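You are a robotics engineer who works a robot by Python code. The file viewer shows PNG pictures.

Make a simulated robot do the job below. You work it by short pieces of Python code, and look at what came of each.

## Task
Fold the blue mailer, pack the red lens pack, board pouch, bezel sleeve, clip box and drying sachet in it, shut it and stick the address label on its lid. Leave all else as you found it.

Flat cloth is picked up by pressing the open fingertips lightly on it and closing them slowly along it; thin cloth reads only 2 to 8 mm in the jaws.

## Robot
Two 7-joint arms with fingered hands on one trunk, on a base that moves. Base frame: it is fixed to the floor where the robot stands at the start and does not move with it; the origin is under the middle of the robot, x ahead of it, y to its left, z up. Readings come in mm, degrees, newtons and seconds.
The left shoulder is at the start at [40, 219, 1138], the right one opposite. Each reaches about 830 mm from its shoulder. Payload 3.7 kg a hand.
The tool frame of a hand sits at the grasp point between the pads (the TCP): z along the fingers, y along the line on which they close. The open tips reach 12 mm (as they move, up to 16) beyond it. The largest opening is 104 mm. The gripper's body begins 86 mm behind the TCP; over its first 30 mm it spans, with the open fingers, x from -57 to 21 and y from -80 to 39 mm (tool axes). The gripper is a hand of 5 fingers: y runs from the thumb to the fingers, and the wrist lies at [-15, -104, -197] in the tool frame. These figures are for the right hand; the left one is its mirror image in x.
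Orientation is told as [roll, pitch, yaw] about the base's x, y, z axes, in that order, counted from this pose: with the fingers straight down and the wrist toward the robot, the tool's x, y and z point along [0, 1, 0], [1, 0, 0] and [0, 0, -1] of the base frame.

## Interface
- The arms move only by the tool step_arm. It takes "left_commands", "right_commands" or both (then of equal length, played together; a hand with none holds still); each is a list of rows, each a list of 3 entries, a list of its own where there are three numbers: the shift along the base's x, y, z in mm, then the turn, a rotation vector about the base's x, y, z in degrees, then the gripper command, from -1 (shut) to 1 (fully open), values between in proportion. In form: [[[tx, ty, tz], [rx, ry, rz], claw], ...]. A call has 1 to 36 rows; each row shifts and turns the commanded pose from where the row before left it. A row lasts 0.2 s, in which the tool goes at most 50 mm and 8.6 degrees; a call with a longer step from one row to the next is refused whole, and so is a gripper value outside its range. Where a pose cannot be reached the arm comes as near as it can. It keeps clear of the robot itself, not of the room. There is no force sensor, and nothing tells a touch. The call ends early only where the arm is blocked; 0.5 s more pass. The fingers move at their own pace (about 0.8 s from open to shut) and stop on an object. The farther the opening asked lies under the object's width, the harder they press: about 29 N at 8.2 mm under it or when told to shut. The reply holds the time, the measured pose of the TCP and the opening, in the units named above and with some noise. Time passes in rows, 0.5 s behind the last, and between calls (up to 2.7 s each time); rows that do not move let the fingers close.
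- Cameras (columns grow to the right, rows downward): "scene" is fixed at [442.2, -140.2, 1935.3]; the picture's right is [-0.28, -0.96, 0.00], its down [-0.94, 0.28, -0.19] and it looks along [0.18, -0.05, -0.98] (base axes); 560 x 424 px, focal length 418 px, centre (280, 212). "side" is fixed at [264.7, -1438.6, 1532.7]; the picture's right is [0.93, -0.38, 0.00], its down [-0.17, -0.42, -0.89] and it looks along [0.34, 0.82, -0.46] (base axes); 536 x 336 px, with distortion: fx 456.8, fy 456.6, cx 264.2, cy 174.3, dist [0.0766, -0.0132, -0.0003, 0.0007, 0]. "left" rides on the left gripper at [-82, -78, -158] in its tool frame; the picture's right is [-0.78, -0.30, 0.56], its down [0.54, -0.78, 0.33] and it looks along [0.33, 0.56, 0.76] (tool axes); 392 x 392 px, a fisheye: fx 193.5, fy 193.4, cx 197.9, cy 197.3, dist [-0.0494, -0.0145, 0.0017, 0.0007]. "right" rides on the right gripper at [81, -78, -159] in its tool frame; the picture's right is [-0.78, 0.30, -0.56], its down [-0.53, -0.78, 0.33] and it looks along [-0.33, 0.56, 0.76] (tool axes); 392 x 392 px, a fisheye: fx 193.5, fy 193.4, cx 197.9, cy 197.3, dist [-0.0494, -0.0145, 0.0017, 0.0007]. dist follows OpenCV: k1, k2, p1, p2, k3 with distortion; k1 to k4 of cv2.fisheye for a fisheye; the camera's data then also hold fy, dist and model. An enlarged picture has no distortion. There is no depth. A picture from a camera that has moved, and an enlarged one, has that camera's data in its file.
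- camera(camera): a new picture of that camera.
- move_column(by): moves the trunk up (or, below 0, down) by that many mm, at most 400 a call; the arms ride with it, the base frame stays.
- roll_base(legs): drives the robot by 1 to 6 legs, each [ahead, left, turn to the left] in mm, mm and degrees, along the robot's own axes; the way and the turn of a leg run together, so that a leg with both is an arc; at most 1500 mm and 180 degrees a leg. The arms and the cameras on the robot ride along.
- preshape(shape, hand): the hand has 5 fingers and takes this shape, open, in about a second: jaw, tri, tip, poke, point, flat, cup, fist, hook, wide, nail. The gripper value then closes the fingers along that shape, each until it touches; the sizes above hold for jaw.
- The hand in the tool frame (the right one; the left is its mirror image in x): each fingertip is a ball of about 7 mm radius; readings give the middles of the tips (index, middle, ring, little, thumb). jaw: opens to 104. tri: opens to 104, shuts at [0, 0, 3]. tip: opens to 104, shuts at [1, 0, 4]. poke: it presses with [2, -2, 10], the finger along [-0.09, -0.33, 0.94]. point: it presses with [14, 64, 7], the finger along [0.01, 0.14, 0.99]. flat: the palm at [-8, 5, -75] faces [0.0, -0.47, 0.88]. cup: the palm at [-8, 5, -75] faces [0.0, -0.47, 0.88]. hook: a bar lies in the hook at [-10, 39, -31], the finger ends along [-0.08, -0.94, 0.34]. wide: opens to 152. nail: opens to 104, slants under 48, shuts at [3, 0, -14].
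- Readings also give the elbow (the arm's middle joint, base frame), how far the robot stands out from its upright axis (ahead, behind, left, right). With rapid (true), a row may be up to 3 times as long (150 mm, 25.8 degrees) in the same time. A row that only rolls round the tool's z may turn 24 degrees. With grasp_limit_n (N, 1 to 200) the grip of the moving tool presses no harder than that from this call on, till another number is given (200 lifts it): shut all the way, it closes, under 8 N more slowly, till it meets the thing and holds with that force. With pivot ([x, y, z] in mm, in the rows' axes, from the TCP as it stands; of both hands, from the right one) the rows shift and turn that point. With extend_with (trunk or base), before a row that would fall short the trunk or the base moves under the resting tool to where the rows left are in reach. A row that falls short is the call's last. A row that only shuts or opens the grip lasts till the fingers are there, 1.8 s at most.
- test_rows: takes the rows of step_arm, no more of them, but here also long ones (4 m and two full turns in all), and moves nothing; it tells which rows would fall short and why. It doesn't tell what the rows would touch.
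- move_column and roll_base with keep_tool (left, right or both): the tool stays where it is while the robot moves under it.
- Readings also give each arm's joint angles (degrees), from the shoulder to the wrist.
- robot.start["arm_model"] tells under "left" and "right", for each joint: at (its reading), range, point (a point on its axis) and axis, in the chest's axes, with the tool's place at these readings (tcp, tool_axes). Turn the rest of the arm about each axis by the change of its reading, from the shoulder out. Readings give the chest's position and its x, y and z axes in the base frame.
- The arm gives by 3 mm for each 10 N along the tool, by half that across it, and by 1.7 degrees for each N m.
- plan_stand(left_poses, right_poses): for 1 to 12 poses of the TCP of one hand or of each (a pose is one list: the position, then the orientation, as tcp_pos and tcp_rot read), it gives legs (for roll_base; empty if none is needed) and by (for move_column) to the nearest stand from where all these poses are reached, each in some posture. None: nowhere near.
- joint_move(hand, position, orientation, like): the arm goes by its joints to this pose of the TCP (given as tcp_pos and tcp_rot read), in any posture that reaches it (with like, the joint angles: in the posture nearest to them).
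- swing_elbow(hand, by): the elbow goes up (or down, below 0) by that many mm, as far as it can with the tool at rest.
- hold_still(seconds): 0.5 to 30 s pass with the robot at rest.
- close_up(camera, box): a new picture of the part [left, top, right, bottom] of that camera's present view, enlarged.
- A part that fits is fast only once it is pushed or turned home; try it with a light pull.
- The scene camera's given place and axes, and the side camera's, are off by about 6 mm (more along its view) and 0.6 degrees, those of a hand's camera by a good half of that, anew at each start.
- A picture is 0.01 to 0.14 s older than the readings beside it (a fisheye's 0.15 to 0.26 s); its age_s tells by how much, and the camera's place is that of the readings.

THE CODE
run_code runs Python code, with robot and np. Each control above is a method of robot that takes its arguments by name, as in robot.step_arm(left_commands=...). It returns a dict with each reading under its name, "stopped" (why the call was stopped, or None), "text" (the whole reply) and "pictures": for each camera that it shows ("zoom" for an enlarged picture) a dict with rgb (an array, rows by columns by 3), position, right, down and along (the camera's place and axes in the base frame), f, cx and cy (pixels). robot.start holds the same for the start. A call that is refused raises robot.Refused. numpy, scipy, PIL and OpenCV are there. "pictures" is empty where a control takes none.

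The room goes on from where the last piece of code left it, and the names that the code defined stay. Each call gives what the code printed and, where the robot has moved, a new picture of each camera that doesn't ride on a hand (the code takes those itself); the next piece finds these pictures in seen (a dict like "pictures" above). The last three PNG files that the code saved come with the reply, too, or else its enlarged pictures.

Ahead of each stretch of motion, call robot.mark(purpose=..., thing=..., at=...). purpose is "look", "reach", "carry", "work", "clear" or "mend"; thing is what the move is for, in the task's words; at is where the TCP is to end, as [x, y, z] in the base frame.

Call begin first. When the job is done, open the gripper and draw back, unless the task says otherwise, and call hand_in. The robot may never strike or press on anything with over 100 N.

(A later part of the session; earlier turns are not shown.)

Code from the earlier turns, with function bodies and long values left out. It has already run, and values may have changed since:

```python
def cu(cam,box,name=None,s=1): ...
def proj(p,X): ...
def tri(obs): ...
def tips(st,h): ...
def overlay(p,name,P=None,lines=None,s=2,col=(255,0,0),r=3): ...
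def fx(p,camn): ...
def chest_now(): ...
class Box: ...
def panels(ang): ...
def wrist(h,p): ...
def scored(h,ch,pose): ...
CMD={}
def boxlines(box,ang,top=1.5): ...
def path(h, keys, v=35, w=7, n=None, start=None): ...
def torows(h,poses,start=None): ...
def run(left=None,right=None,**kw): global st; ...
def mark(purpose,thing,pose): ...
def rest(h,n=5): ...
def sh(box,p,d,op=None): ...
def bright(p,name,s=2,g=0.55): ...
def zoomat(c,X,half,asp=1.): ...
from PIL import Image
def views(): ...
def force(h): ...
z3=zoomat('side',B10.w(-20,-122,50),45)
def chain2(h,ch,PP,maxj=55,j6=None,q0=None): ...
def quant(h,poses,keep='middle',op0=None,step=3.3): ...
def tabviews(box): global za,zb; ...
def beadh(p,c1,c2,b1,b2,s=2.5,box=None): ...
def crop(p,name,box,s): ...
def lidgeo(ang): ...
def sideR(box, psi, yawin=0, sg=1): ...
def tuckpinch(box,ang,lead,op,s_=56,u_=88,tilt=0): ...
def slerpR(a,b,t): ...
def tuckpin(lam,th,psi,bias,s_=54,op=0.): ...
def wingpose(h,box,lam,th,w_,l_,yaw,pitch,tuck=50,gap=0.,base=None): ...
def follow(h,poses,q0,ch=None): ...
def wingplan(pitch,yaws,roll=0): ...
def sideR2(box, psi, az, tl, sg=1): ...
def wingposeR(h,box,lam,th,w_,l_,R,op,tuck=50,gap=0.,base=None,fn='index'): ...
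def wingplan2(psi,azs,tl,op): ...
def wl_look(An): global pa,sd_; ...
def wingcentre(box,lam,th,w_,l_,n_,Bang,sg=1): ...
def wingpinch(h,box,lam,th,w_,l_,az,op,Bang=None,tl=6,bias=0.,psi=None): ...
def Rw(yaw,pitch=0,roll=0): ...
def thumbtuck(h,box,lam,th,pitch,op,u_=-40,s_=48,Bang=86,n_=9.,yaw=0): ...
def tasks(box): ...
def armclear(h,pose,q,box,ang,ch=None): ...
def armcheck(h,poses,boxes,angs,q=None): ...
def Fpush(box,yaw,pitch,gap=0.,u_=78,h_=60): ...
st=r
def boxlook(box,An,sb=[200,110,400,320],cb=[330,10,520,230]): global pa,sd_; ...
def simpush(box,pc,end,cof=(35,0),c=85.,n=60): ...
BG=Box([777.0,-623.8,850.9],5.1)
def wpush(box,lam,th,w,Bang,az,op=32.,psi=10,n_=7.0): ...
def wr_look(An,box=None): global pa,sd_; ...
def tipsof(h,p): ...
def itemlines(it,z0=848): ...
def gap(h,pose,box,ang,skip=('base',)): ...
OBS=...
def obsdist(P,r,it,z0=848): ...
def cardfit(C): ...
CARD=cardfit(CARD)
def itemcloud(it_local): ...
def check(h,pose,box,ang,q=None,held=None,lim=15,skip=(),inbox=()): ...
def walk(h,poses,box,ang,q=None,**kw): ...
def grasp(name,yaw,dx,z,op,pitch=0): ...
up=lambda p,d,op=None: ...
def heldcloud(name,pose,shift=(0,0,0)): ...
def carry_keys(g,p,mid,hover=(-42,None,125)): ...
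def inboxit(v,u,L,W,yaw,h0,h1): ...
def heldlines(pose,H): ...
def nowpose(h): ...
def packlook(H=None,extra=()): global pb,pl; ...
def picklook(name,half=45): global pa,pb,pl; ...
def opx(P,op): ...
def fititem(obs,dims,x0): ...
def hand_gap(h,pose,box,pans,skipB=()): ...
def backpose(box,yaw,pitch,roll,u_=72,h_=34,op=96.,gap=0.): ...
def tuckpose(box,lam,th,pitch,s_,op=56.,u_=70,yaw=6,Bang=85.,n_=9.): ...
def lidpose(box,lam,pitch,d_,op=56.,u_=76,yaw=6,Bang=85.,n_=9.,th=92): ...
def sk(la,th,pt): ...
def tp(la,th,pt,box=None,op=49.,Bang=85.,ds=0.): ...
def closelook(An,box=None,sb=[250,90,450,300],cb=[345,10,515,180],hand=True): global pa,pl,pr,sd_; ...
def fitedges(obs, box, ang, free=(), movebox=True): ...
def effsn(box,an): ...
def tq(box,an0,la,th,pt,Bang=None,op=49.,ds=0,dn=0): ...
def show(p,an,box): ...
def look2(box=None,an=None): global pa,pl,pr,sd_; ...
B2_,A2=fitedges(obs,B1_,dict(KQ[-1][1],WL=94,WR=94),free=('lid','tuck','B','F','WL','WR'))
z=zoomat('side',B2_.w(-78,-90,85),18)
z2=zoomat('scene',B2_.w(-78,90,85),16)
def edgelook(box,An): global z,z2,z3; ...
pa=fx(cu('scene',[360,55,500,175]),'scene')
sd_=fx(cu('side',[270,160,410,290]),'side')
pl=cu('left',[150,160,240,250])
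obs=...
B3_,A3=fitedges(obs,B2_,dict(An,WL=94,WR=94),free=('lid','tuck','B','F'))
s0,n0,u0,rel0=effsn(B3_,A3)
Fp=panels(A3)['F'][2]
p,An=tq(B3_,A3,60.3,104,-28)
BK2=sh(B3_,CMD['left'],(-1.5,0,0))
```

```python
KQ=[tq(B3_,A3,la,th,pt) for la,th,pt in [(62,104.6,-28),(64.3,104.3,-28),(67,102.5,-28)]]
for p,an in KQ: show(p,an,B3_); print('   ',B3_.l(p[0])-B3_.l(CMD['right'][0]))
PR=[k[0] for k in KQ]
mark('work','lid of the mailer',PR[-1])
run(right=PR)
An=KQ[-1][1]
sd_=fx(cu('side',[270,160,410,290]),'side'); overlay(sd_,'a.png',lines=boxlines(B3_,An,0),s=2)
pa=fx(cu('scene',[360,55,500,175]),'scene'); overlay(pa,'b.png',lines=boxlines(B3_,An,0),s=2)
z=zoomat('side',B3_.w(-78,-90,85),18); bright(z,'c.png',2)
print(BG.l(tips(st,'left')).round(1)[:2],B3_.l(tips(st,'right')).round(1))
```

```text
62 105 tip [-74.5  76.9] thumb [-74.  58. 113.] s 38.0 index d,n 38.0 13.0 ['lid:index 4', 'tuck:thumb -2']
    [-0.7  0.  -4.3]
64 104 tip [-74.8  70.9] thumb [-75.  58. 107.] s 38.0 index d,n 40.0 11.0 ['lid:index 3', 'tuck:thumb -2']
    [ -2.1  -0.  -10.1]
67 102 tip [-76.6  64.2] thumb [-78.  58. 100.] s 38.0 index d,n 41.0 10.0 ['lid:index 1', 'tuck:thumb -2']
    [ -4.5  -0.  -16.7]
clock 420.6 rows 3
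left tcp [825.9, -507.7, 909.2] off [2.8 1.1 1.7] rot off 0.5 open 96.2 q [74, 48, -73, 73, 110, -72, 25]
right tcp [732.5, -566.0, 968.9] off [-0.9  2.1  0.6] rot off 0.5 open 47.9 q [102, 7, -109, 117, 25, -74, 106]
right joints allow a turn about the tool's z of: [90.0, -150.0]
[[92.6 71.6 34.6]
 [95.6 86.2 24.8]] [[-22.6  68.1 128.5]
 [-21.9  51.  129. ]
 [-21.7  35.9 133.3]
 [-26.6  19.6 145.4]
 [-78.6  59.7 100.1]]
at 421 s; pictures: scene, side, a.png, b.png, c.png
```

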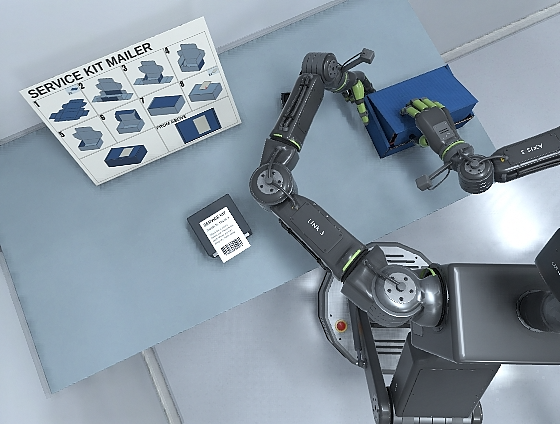

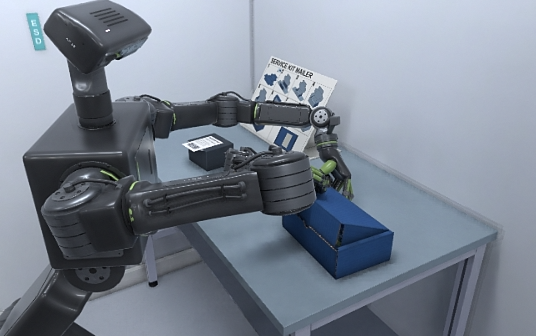

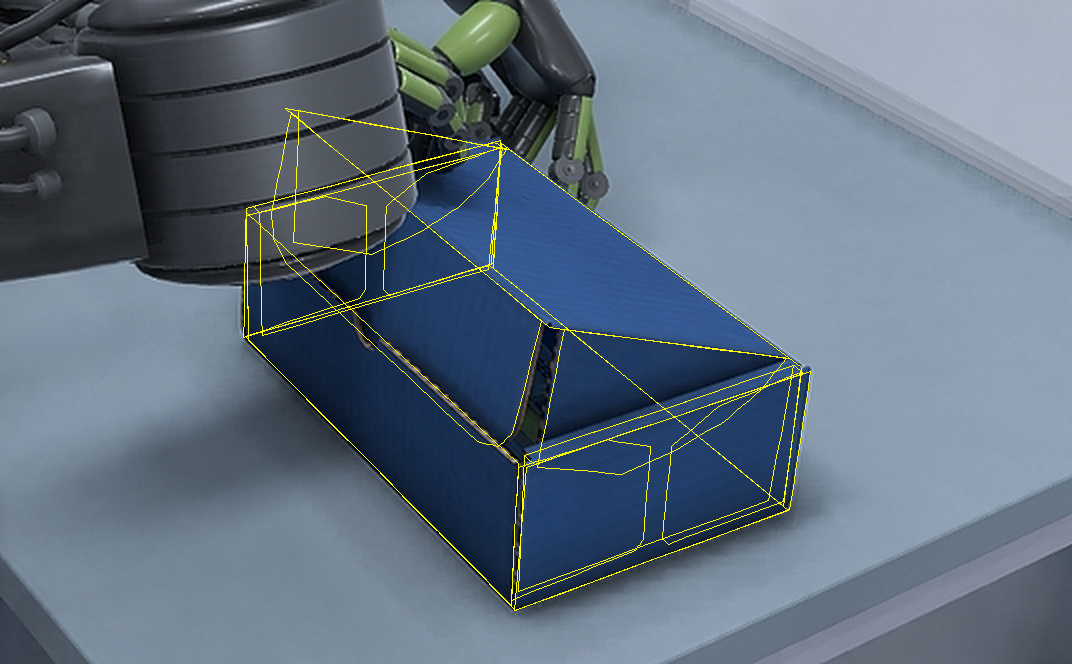

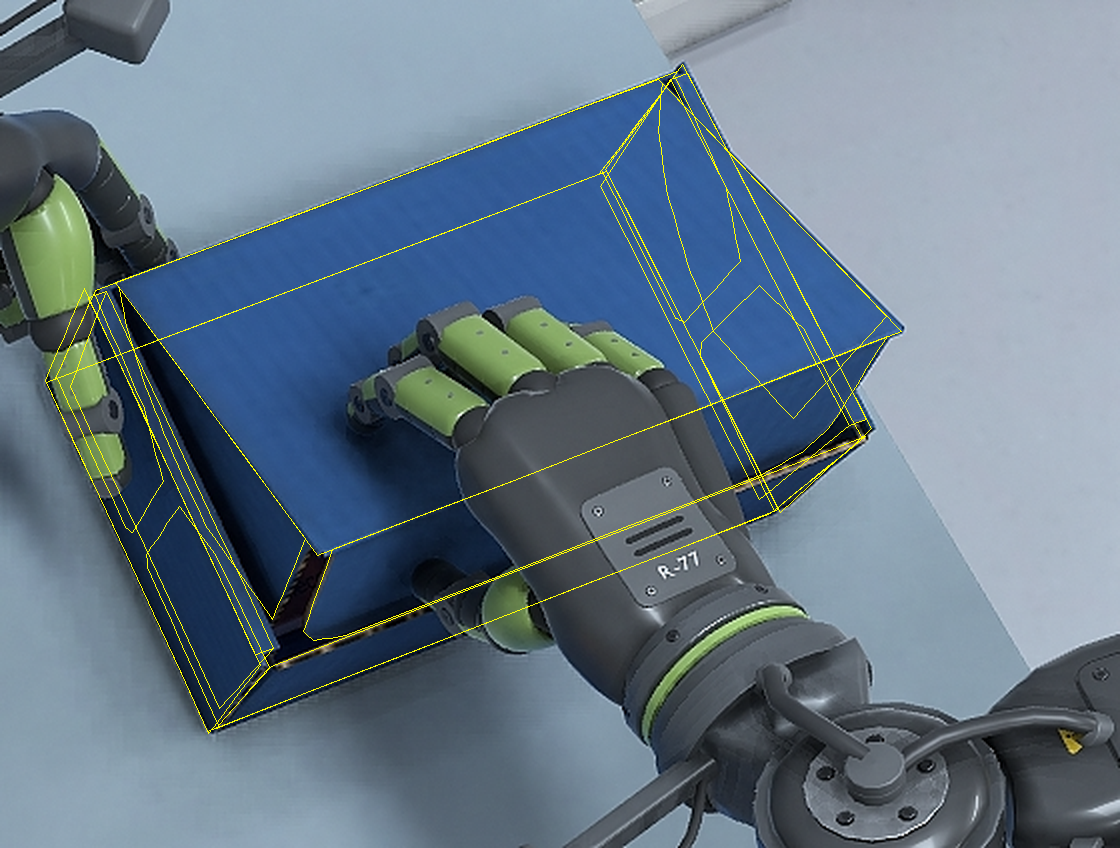

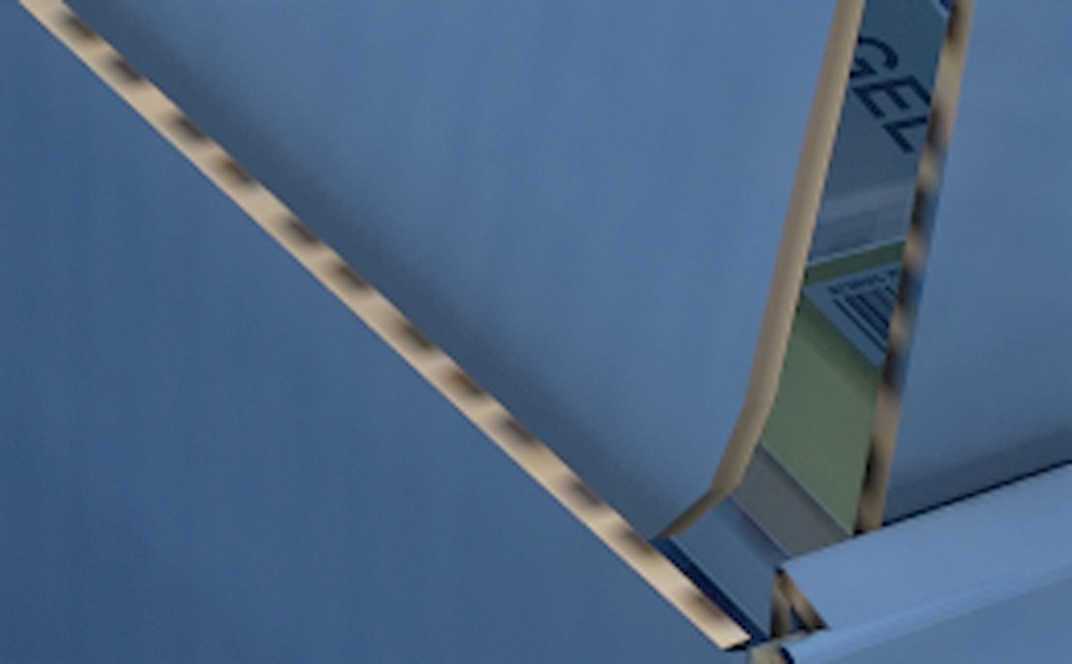

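```python
def lq(la,pt,d,op,n_=9.,th=92): 
    p,an=lidpose(B3_,la,pt,d,op=op,u_=66,yaw=2.6,Bang=90.9,n_=n_,th=th); an['F']=87.9; return p,an
KL=[lq(69.5,-24,42,49.,9.,99),lq(73,-17,43,49.,9.,97),lq(79,-11,44.5,56.,9.3,95),lq(86,-8,45.5,60.,9.8,92),lq(91.5,-8,46,60.,9.8,89)]
for p,an in KL: show(p,an,B3_)
PR=quant('right',path('right',[(k[0],9,4) for k in KL]),keep='index')
print(len(PR))
r_=robot.test_rows(right_commands=torows('right',PR))
if 'every row is in reach' in r_['text']:
    mark('work','lid of the mailer',PR[-1])
    run(right=PR)
    An=KL[-1][1]
    sd_=fx(cu('side',[270,160,410,290]),'side'); overlay(sd_,'a.png',lines=boxlines(B3_,An,0),s=2)
    pa=fx(cu('scene',[360,55,500,175]),'scene'); overlay(pa,'b.png',lines=boxlines(B3_,An,0),s=2)
    z=zoomat('side',B3_.w(-60,-100,75),22); bright(z,'c.png',2)
    print(force('right').round(),BG.l(tips(st,'left')).round(1)[:2],B3_.l(tips(st,'right')).round(1))
else: print(r_['text'])
```

```text
70 99 tip [-80.2  58.3] thumb [-81.  57.  99.] s 33.0 index d,n 42.0 9.0 ['lid:middle 0', 'tuck:thumb -1']
73 97 tip [-81.3  49.2] thumb [-85.  57. 100.] s 24.0 index d,n 43.0 9.0 ['lid:middle 0', 'tuck:thumb 3']
79 95 tip [-80.1  33.2] thumb [-96.  57.  94.] s 14.0 index d,n 44.0 9.0 ['lid:middleN -1']
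86 92 tip [-77.4  14.6] thumb [-102.   57.   85.] s 4.0 index d,n 46.0 10.0 ['lid:middleN -1']
92 89 tip [-74.5   0. ] thumb [-102.   57.   75.] s -2.0 index d,n 46.0 10.0 ['lid:middleN -2']
7
clock 422.5 rows 7
left tcp [822.5, -508.6, 907.2] off [-0.6  0.2 -0.3] rot off 0.2 open 95.2 q [74, 48, -73, 73, 110, -73, 25]
right tcp [720.5, -566.7, 935.2] off [1.3 3.1 1.8] rot off 0.6 open 59.2 q [104, 6, -107, 108, 50, -66, 93]
right joints allow a turn about the tool's z of: [110.0, -40.0]
[ 9. 21.  7.] [[86.7 72.9 34.1]
 [91.7 85.4 22.6]] [[-27.8  68.8  85.9]
 [-25.1  51.5  85.7]
 [-27.2  35.8  90.1]
 [-26.1  19.9 103.2]
 [-99.4  60.3  76.2]]
at 422 s; pictures: scene, side, a.png, b.png, c.png
```

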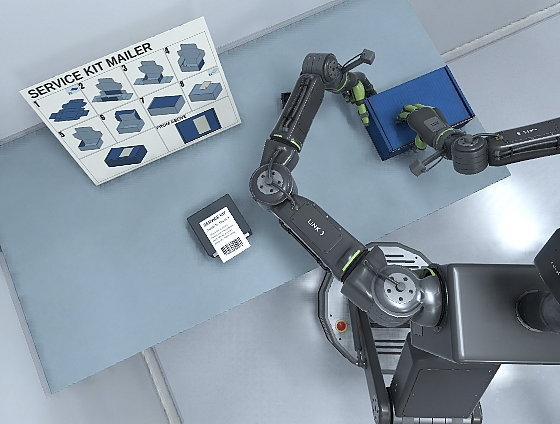

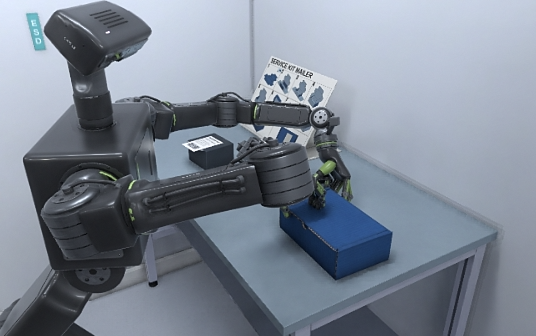

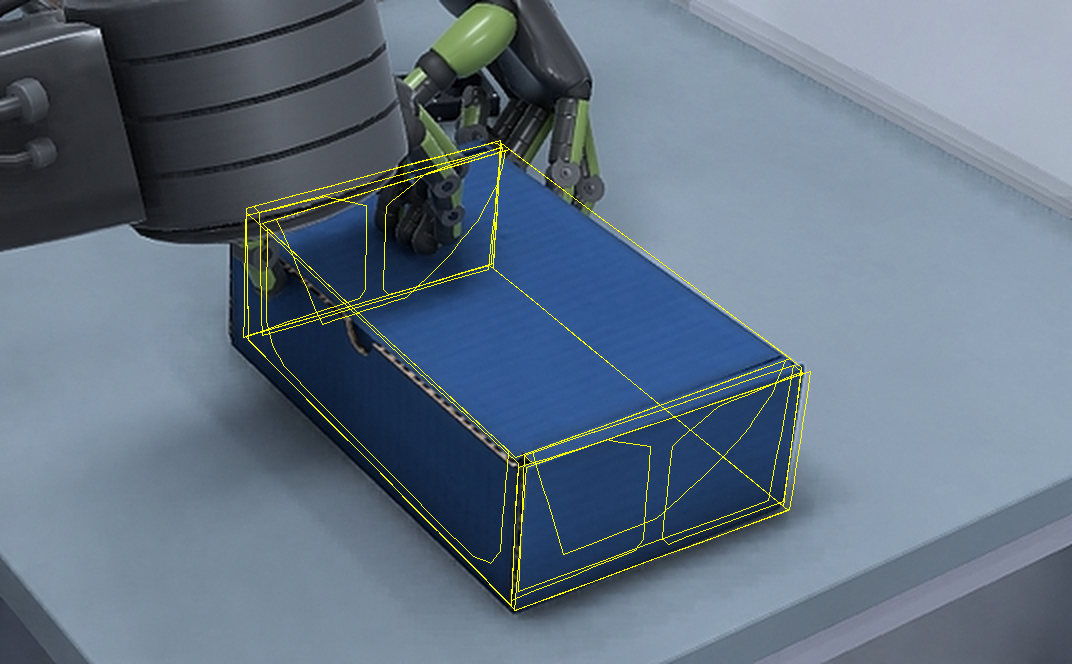

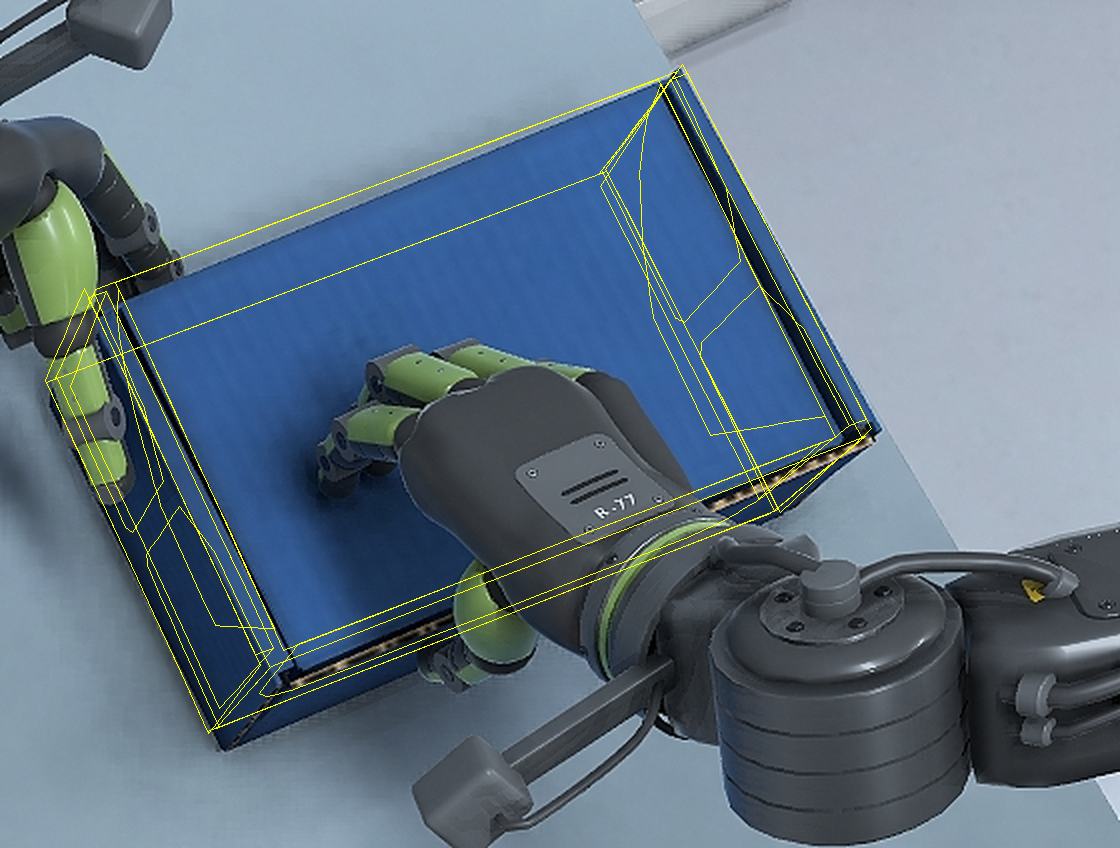

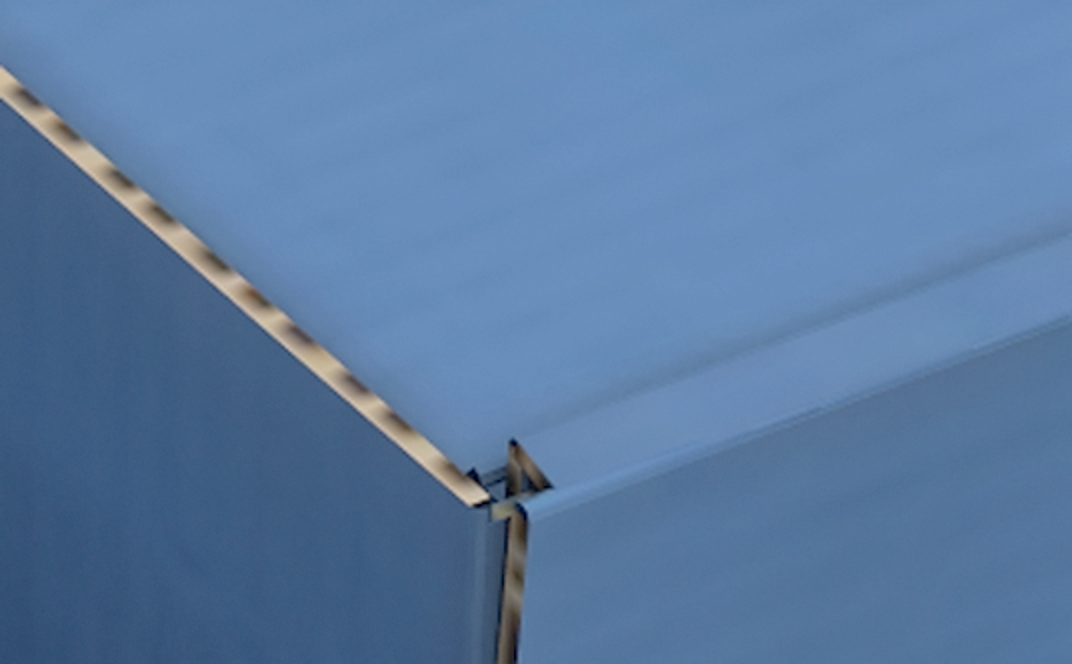

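```python
c=CMD['right']; cl=CMD['left']
PR=[up(c,4),up(c,12),up(c,28)]
PL=[sh(B3_,cl,(4,3,1)),sh(B3_,cl,(12,16,6)),sh(B3_,cl,(22,42,18))]
mark('clear','lid of the mailer',PR[-1])
run(right=PR,left=PL)
sd_=fx(cu('side',[270,160,410,290]),'side'); bright(sd_,'a.png',2)
pa=fx(cu('scene',[360,55,500,175]),'scene'); bright(pa,'b.png',2)
z=zoomat('side',B3_.w(-60,-100,75),22); bright(z,'c.png',2)
```

```text
clock 423.6 rows 3
left tcp [841.5, -464.6, 925.3] off [-0.1  0.6 -0.2] rot off 0.3 open 95.3 q [75, 51, -71, 68, 112, -78, 19]
right tcp [719.7, -565.8, 960.3] off [ 0.5  4.  -1.1] rot off 0.5 open 58.5 q [107, 7, -105, 108, 55, -66, 90]
left joints allow a turn about the tool's z of: [60.0, -90.0]
right joints allow a turn about the tool's z of: [110.0, -170.0]
at 424 s; pictures: scene, side, a.png, b.png, c.png
```

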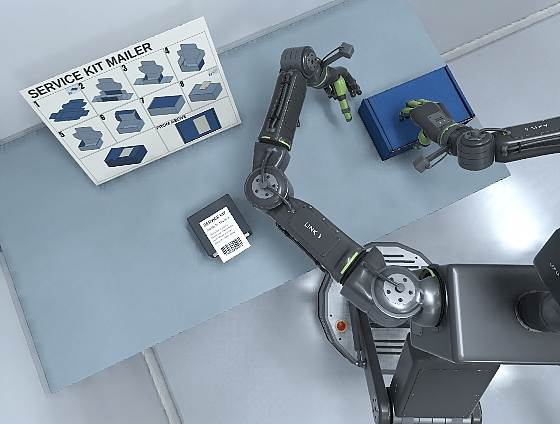

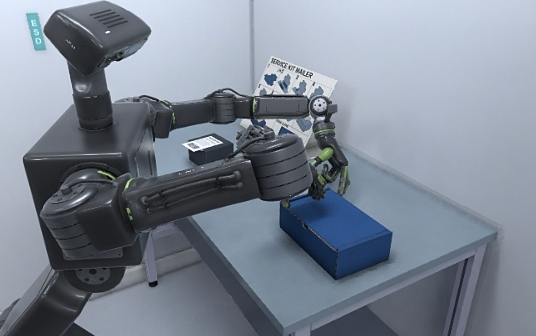

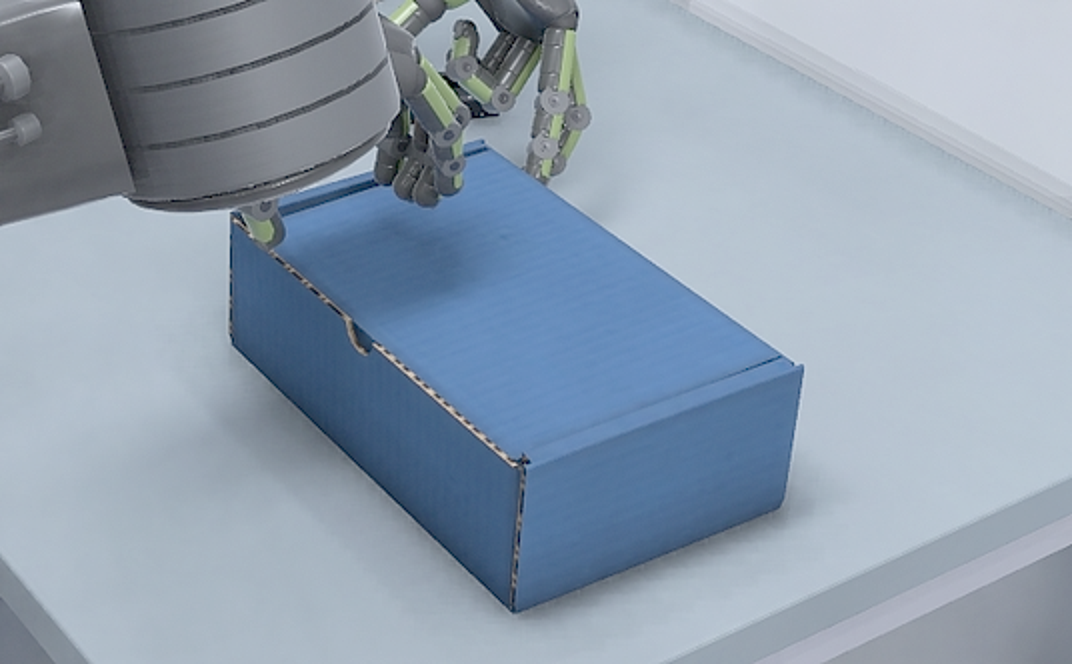

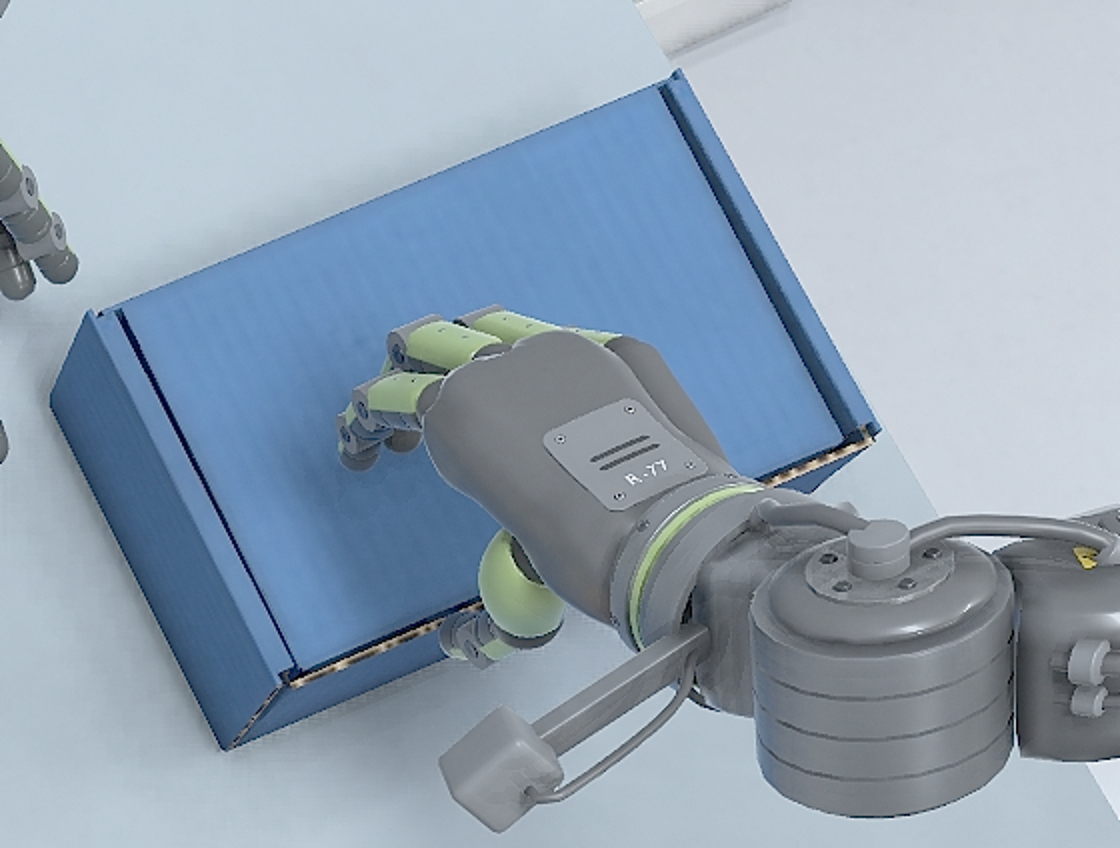

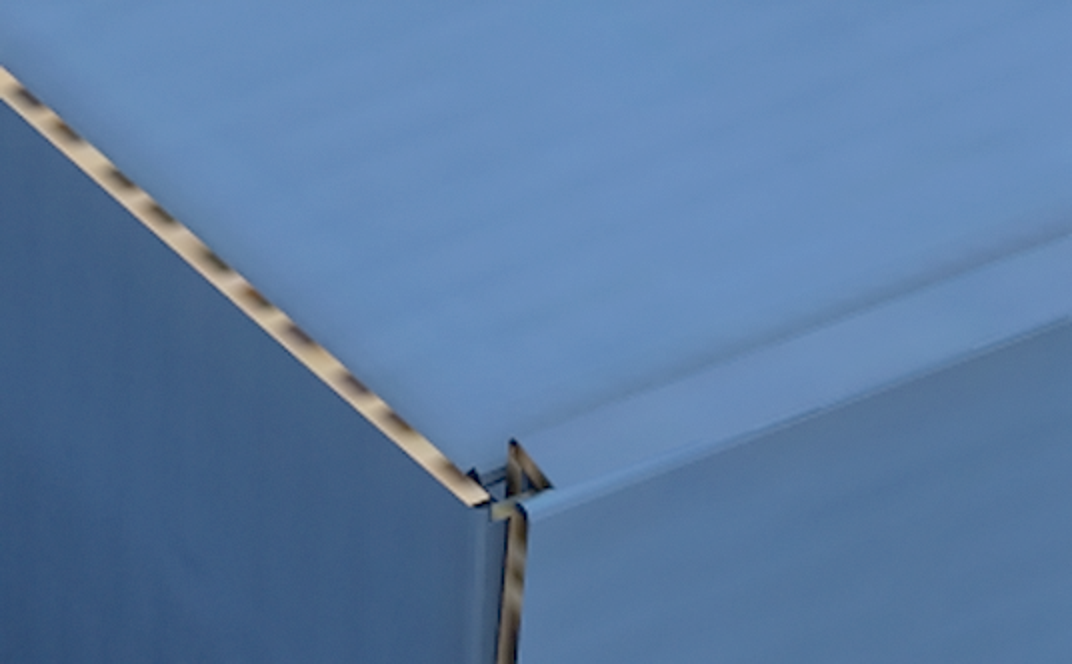

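```python
obs=[(pa,291,684,'F',2),(pa,871,440,'F',3),(pa,229,748,'base',3),(pa,676,77,'B',3),(pa,104,315,'B',2),(pa,51,405,'base',2),(pa,300,670,'lid',2),(pa,842,441,'lid',3),
 (sd_,517,465,'F',3),(sd_,513,610,'base',0),(sd_,788,358,'B',3),(sd_,232,342,'base',3),(sd_,782,506,'base',1),(sd_,234,218,'F',2)]
B4_,A4=fitedges(obs,B3_,dict(KL[-1][1]),free=('lid','B','F'))
overlay(pa,'c.png',lines=boxlines(B4_,A4,0),s=2)
import cv2
def rectify(p,O,e1,e2,W,H,s):
    g=np.stack(np.meshgrid(np.arange(W)/s,np.arange(H)/s),-1).reshape(-1,2); X=O+np.outer(g[:,0],e1)+np.outer(g[:,1],e2); uv=proj(p,X).reshape(H,W,2).astype(np.float32)
    return cv2.remap(np.asarray(p['rgb']).astype(np.uint8),uv[...,0]-0.5,uv[...,1]-0.5,cv2.INTER_CUBIC)
e1=CARD[0]-CARD[1]; e1/=np.linalg.norm(e1); e2=CARD[1]-CARD[2]; e2-=e1*(e2@e1); e2/=np.linalg.norm(e2)
pc_=fx(cu('scene',[165,95,245,155]),'scene')
Oc=CARD[0]-e1*200-e2*95
im=rectify(pc_,Oc,e1,e2,1200,570,6.); Image.fromarray(im).save('a.png')
pc2=fx(cu('scene',[90,130,170,190]),'scene'); Oc2=CARD[1]+e1*20-e2*95
Image.fromarray(rectify(pc2,Oc2,e1,e2,1200,570,6.)).save('b.png')
```

```text
fit [783.5, -622.7, 6.4, 90.1, 91.4, 88.1] res [-1.3, 0.5, 0.3, -0.5, -2.4, 0.7, -0.5, 0.9, -1.4, -0.1, -0.5, -0.1, -0.1, 0.3, 0.5, 0.2, 0.4, 1.0, 0.9, 1.6, 2.3, 3.5, 0.2, 0.5, -0.4, 1.0, -0.3, 0.2]
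lam 91.5 tuck 89.0 tip [-75.2   0.1] thumb s,n -28.5 17.0 index d,n 55.6 36.2 shift [6.6 0.5 0. ]
at 424 s; pictures: c.png, a.png, b.png
```

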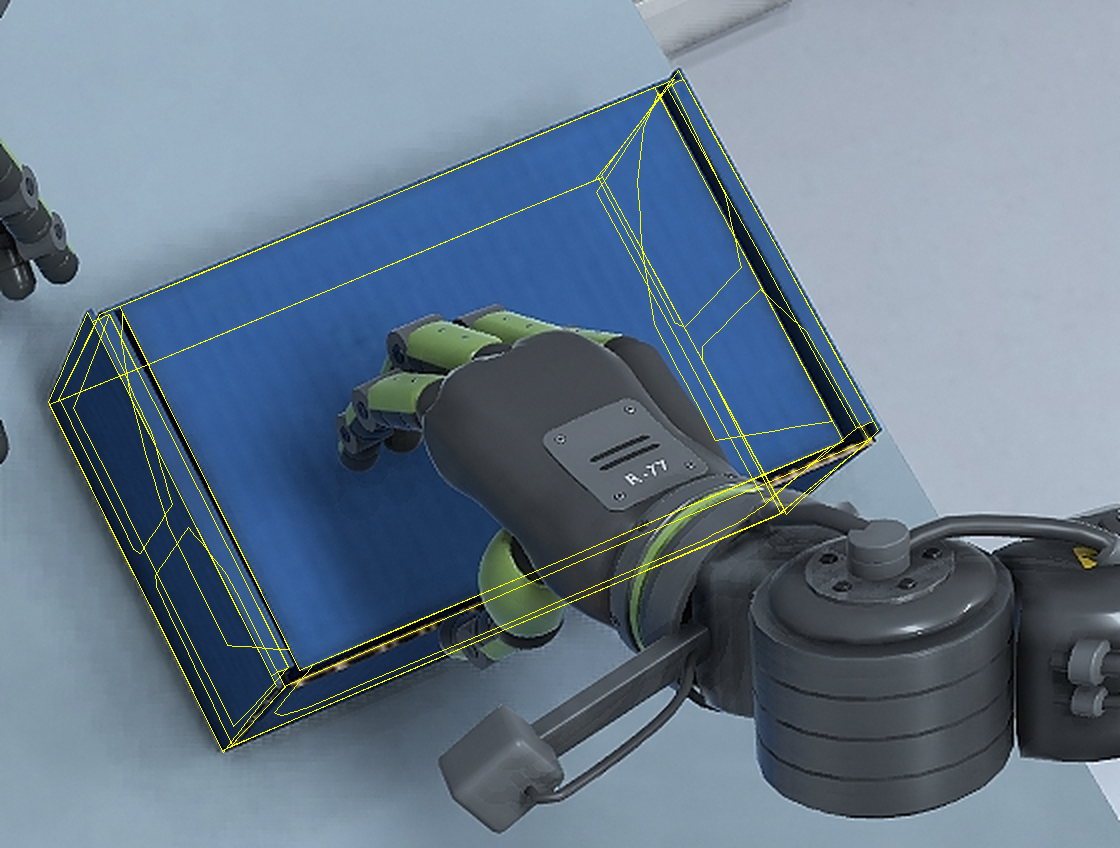

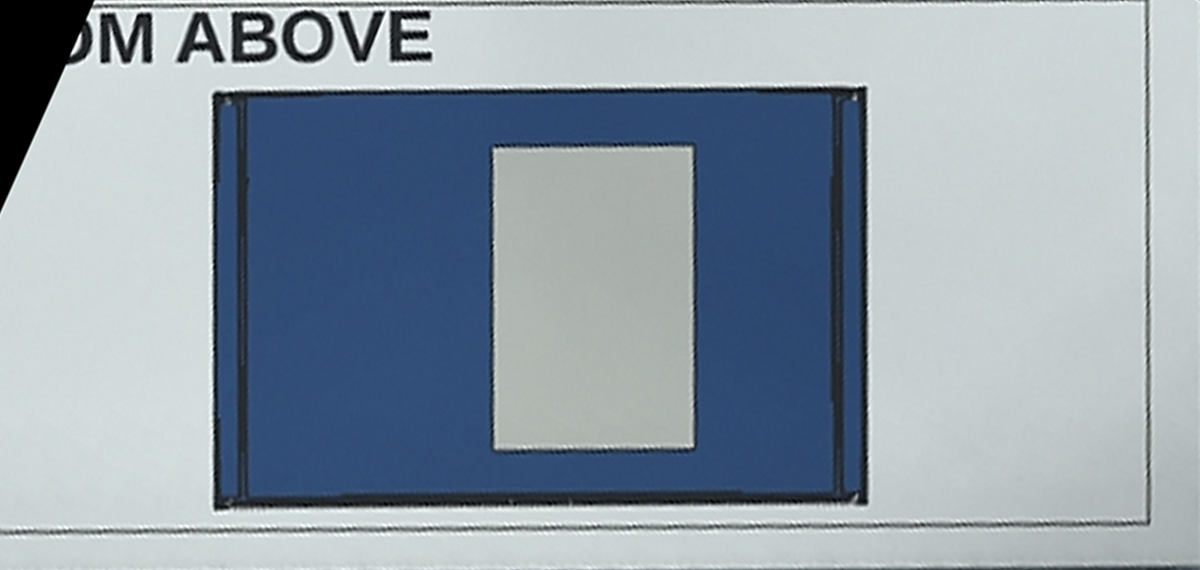

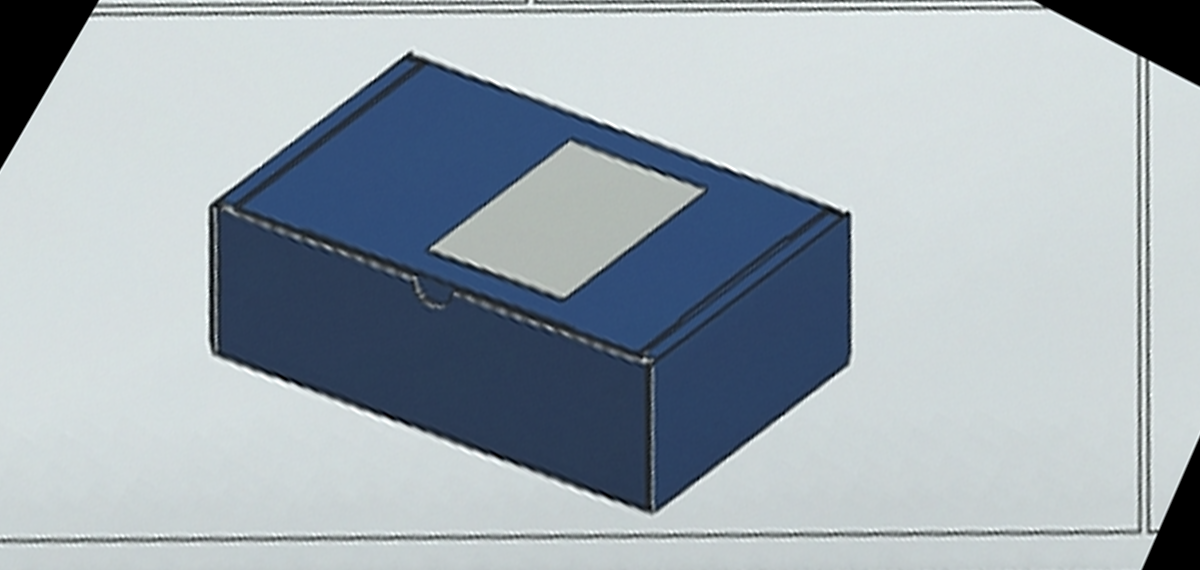

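```python
LAB=np.array([[657.1,-3,924.5],[677.5,-76.9,924.5],[567.1,-107.7,924.5],[546.4,-33.9,924.5]])
pa=fx(cu('scene',[195,200,265,270]),'scene'); overlay(pa,'a.png',lines=[LAB[[0,1,2,3,0]]],s=2)
sd_=fx(cu('side',[178,125,240,172]),'side'); overlay(sd_,'b.png',lines=[LAB[[0,1,2,3,0]]],s=2)
```

```text
at 424 s; pictures: a.png, b.png
```

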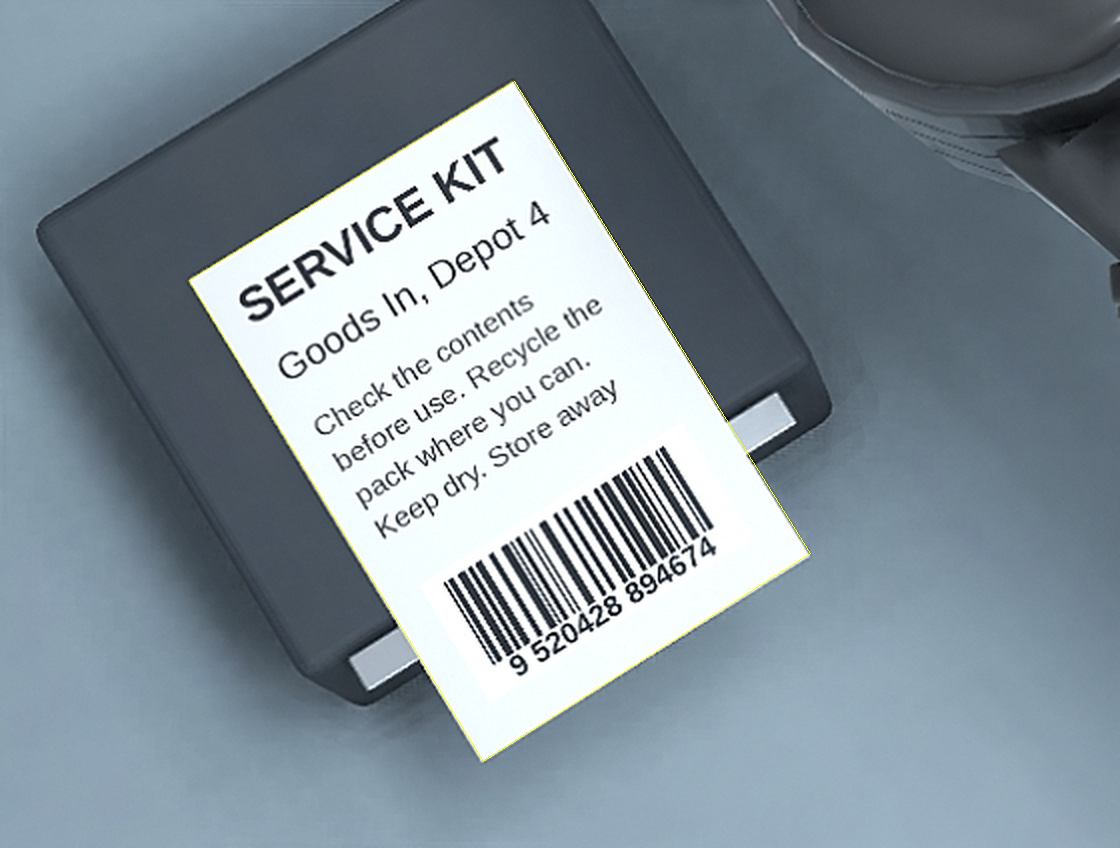

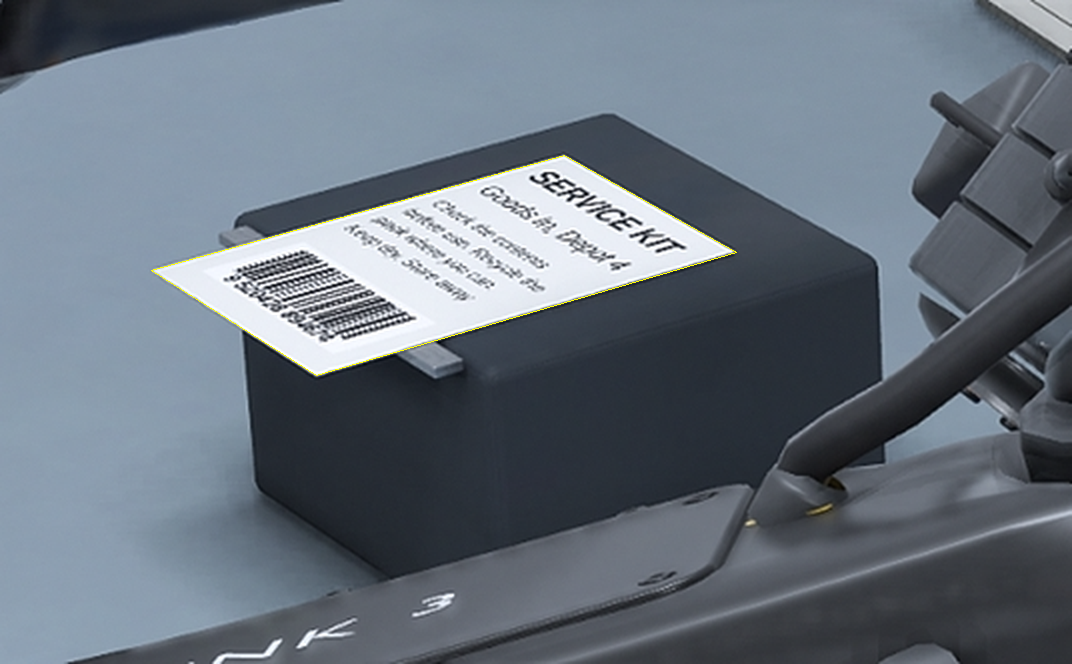

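```python
LB=Box([(LAB[2,0]+LAB[3,0])/2,(LAB[2,1]+LAB[3,1])/2,924.5],15.5)
for a,b in [((795,425),(436,369)),((776,392),(462,361)),((367,690),(220,234)),((810,554),(317,375)),((483,762),(152,270)),((514,82),(736,252)),((189,281),(564,155))]:
    X,r=tri([(pa,a[0]/2,a[1]/2),(sd_,b[0]/2,b[1]/2)]); print(LB.l(X).round(1),np.round(r,1))
OBS['disp']=(*LB.w(84,0,0)[:2],107,119,15.5,924); OBS['bar']=(*LB.w(27,0,0)[:2],9,101,15.5,924)
def labposes(ry,p0=-80,p1=-72,d=11):
    G=(LB.w(d,0,0)-LB.R(ry,p0)@[0,0,3.],LB.R(ry,p0),0.)
    pre=(G[0]-(LB.w(45,0,0)-LB.O),G[1],34.)
    lift=(G[0]+[0,0,55],LB.R(ry,p0+4),0.)
    tr=(np.array([690,-330,1010.]),Rw(ry+5,p1),0.)
    t=np.radians(90+p1); X=B4_.w(57.5-(115-d)*np.cos(t),-20,78+(115-d)*np.sin(t))
    Pp=(X-B4_.R(ry,p1)@[0,0,3.],B4_.R(ry,p1),0.)
    return [pre,G,lift,tr,up(Pp,35),Pp]
ch_=chest_now()
for ry in (0,-10,-20,-30):
    PP=labposes(ry); PPf=path('left',PP[1:],v=60,w=20,start=PP[0])
    sc,ch=chain2('left',ch_,[PP[0]]+PPf,maxj=40)
    print(ry,round(sc,1))
    if ch:
        for c in [ch[0],ch[1],ch[len(ch)//2],ch[-1]]: print('   ',c[0].round().astype(int).tolist(),c[1].round(),round(c[2]))
```

```text
[ 24.5 -49.5  -1.2] [0.4 0.4]
[ 31.9 -49.6  -1.1] [0. 0.]
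[24.8 50.5 -1.1] [0.2 0.2]
[  0.3 -38.2   0.1] [0.1 0.1]
[-0.1 38.3  0.3] [0.1 0.1]
[114.7 -38.    0.2] [0.1 0.1]
[114.6  38.6   0.3] [0.1 0.1]
0 -99
-10 -99
-20 -99
-30 -99
at 424 s; pictures: none, as the robot has not moved
```

```python
def best(h,p,ch=None):
    Q,EL,m=scored(h,ch or ch_,p)
    if len(Q)==0: return None
    o=[]
    for sg in (-1,1):
        k=np.where(Q[:,5]*sg>0)[0]
        if len(k): i=k[m[k].argmax()]; o.append((int(m[i]),Q[i].round().astype(int).tolist(),EL[i].round().astype(int).tolist()))
    return o
for ry in (0,-15,-30):
    for p0 in (-80,-68):
        PP=labposes(ry,p0,p1=max(p0,-72)); print('ry',ry,'p0',p0)
        for n,p in zip(('pre','G','lift','tr','hov','place'),PP): print('  ',n,wrist('left',p).round(),best('left',p))
```

```text
ry 0 p0 -80
   pre [ 313. -123.  857.] [(7, [15, -9, 130, 116, 112, -92, -78], [424, -393, 827]), (8, [-57, -12, 55, 116, 11, 50, 31], [110, -310, 956])]
   G [ 356. -111.  857.] [(6, [-59, -1, 48, 115, -154, -47, -164], [120, -250, 962]), (14, [-50, -9, 58, 115, 6, 43, 34], [139, -297, 923])]
   lift [ 352. -112.  927.] [(6, [10, -9, 117, 127, 104, -77, -69], [402, -382, 823]), (11, [-54, -9, 63, 127, 6, 31, 42], [121, -292, 945])]
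   tr [ 470. -334.  972.] None
   hov [ 522. -657.  959.] [(4, [47, 10, -83, 107, -66, -110, 72], [602, -377, 922]), (4, [47, 10, -83, 107, 114, 110, -108], [602, -377, 922])]
   place [ 522. -657.  924.] [(3, [43, 10, -84, 103, -68, -109, 76], [588, -372, 906]), (3, [43, 10, -84, 103, 112, 109, -104], [588, -372, 906])]
ry 0 p0 -68
   pre [ 304. -125.  903.] [(2, [11, -10, 128, 124, 103, -90, -70], [402, -390, 824]), (6, [-59, -16, 61, 124, -3, 36, 48], [100, -327, 969])]
   G [ 347. -113.  903.] [(6, [13, -9, 121, 123, 97, -85, -72], [417, -388, 825]), (11, [-50, -12, 64, 123, -14, 30, 57], [131, -310, 929])]
   lift [ 346. -114.  974.] [(10, [7, -5, 117, 133, 92, -80, -56], [392, -359, 819]), (10, [7, -5, 117, 133, -88, 80, 124], [392, -359, 819])]
   tr [ 468. -334.  987.] None
   hov [ 522. -657.  981.] [(5, [44, 9, -77, 110, -65, -107, 67], [591, -381, 910]), (5, [44, 9, -77, 110, 115, 107, -113], [591, -381, 910])]
   place [ 522. -657.  946.] [(4, [46, 10, -84, 106, -63, -111, 75], [597, -375, 916]), (4, [46, 10, -84, 106, 117, 111, -105], [597, -375, 916])]
ry -15 p0 -80
   pre [309. -67. 857.] [(15, [7, -3, 125, 107, 116, -100, -72], [395, -345, 819]), (15, [7, -3, 125, 107, -64, 100, 108], [395, -345, 819])]
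   G [352. -55. 857.] [(18, [2, -4, 112, 106, 117, -88, -78], [374, -345, 818]), (18, [2, -4, 112, 106, -63, 88, 102], [374, -345, 818])]
   lift [348. -55. 927.] [(21, [1, -1, 113, 117, 112, -84, -65], [371, -327, 818]), (21, [1, -1, 113, 117, -68, 84, 115], [371, -327, 818])]
   tr [ 476. -277.  972.] None
   hov [ 527. -599.  959.] [(13, [47, 21, -84, 118, -62, -97, 78], [610, -319, 928]), (13, [47, 21, -84, 118, 118, 97, -102], [610, -319, 928])]
   place [ 527. -599.  924.] [(13, [49, 21, -92, 113, -61, -101, 86], [616, -320, 935]), (13, [49, 21, -92, 113, 119, 101, -94], [616, -320, 935])]
ry -15 p0 -68
   pre [299. -67. 903.] [(16, [3, -3, 123, 114, 109, -98, -66], [374, -338, 818]), (16, [3, -3, 123, 114, -71, 98, 114], [374, -338, 818])]
   G [343. -55. 903.] [(21, [4, -1, 116, 113, 104, -93, -68], [386, -333, 819]), (21, [4, -1, 116, 113, -76, 93, 112], [386, -333, 819])]
   lift [342. -55. 974.] [(21, [-2, 2, 113, 122, 103, -87, -55], [360, -305, 820]), (21, [-2, 2, 113, 122, -77, 87, 125], [360, -305, 820])]
   tr [ 474. -277.  987.] None
   hov [ 527. -599.  981.] [(15, [49, 21, -84, 120, -55, -100, 76], [620, -323, 939]), (15, [49, 21, -84, 120, 125, 100, -104], [620, -323, 939])]
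   place [ 527. -599.  946.] [(12, [52, 21, -91, 116, -55, -103, 84], [625, -322, 946]), (12, [52, 21, -91, 116, 125, 103, -96], [625, -322, 946])]
ry -30 p0 -80
   pre [320. -12. 857.] [(21, [-15, -2, 103, 97, 133, -93, -79], [291, -302, 830]), (21, [-42, -1, 76, 97, -21, 77, 77], [176, -264, 896])]
   G [363.   0. 857.] [(24, [-20, 1, 92, 95, 137, -83, -86], [274, -279, 839]), (26, [-36, 3, 76, 95, -26, 73, 80], [208, -248, 878])]
   lift [359.   2. 927.] [(28, [-12, 5, 103, 106, 124, -86, -67], [319, -273, 829]), (28, [-12, 5, 103, 106, -56, 86, 113], [319, -273, 829])]
   tr [ 497. -224.  972.] [(2, [-35, 5, 41, 142, 113, -27, -74], [223, -248, 870]), (2, [-35, 5, 41, 142, -67, 27, 106], [223, -248, 870])]
   hov [ 547. -545.  959.] [(20, [46, 32, -83, 124, -59, -81, 87], [610, -258, 944]), (20, [46, 32, -83, 124, 121, 81, -93], [610, -258, 944])]
   place [ 547. -545.  924.] [(19, [64, 30, -108, 119, -54, -96, 102], [653, -283, 1003]), (19, [64, 30, -108, 119, 126, 96, -78], [653, -283, 1003])]
ry -30 p0 -68
   pre [310.  -9. 903.] [(21, [-20, -1, 103, 104, 126, -90, -73], [268, -292, 839]), (21, [-20, -1, 103, 104, -54, 90, 107], [268, -292, 839])]
   G [354.   3. 903.] [(25, [-14, 3, 101, 102, 119, -89, -72], [306, -278, 831]), (25, [-14, 3, 101, 102, -61, 89, 108], [306, -278, 831])]
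   lift [353.   3. 974.] [(29, [-21, 7, 100, 111, 121, -81, -62], [275, -250, 846]), (29, [-21, 7, 100, 111, -59, 81, 118], [275, -250, 846])]
   tr [ 495. -223.  987.] None
   hov [ 547. -543.  981.] [(17, [49, 32, -83, 126, -51, -82, 84], [620, -260, 955]), (17, [49, 32, -83, 126, 129, 82, -96], [620, -260, 955])]
   place [ 547. -543.  946.] [(21, [52, 33, -92, 122, -54, -85, 92], [626, -261, 964]), (21, [52, 33, -92, 122, 126, 85, -88], [626, -261, 964])]
at 424 s; pictures: none, as the robot has not moved
```

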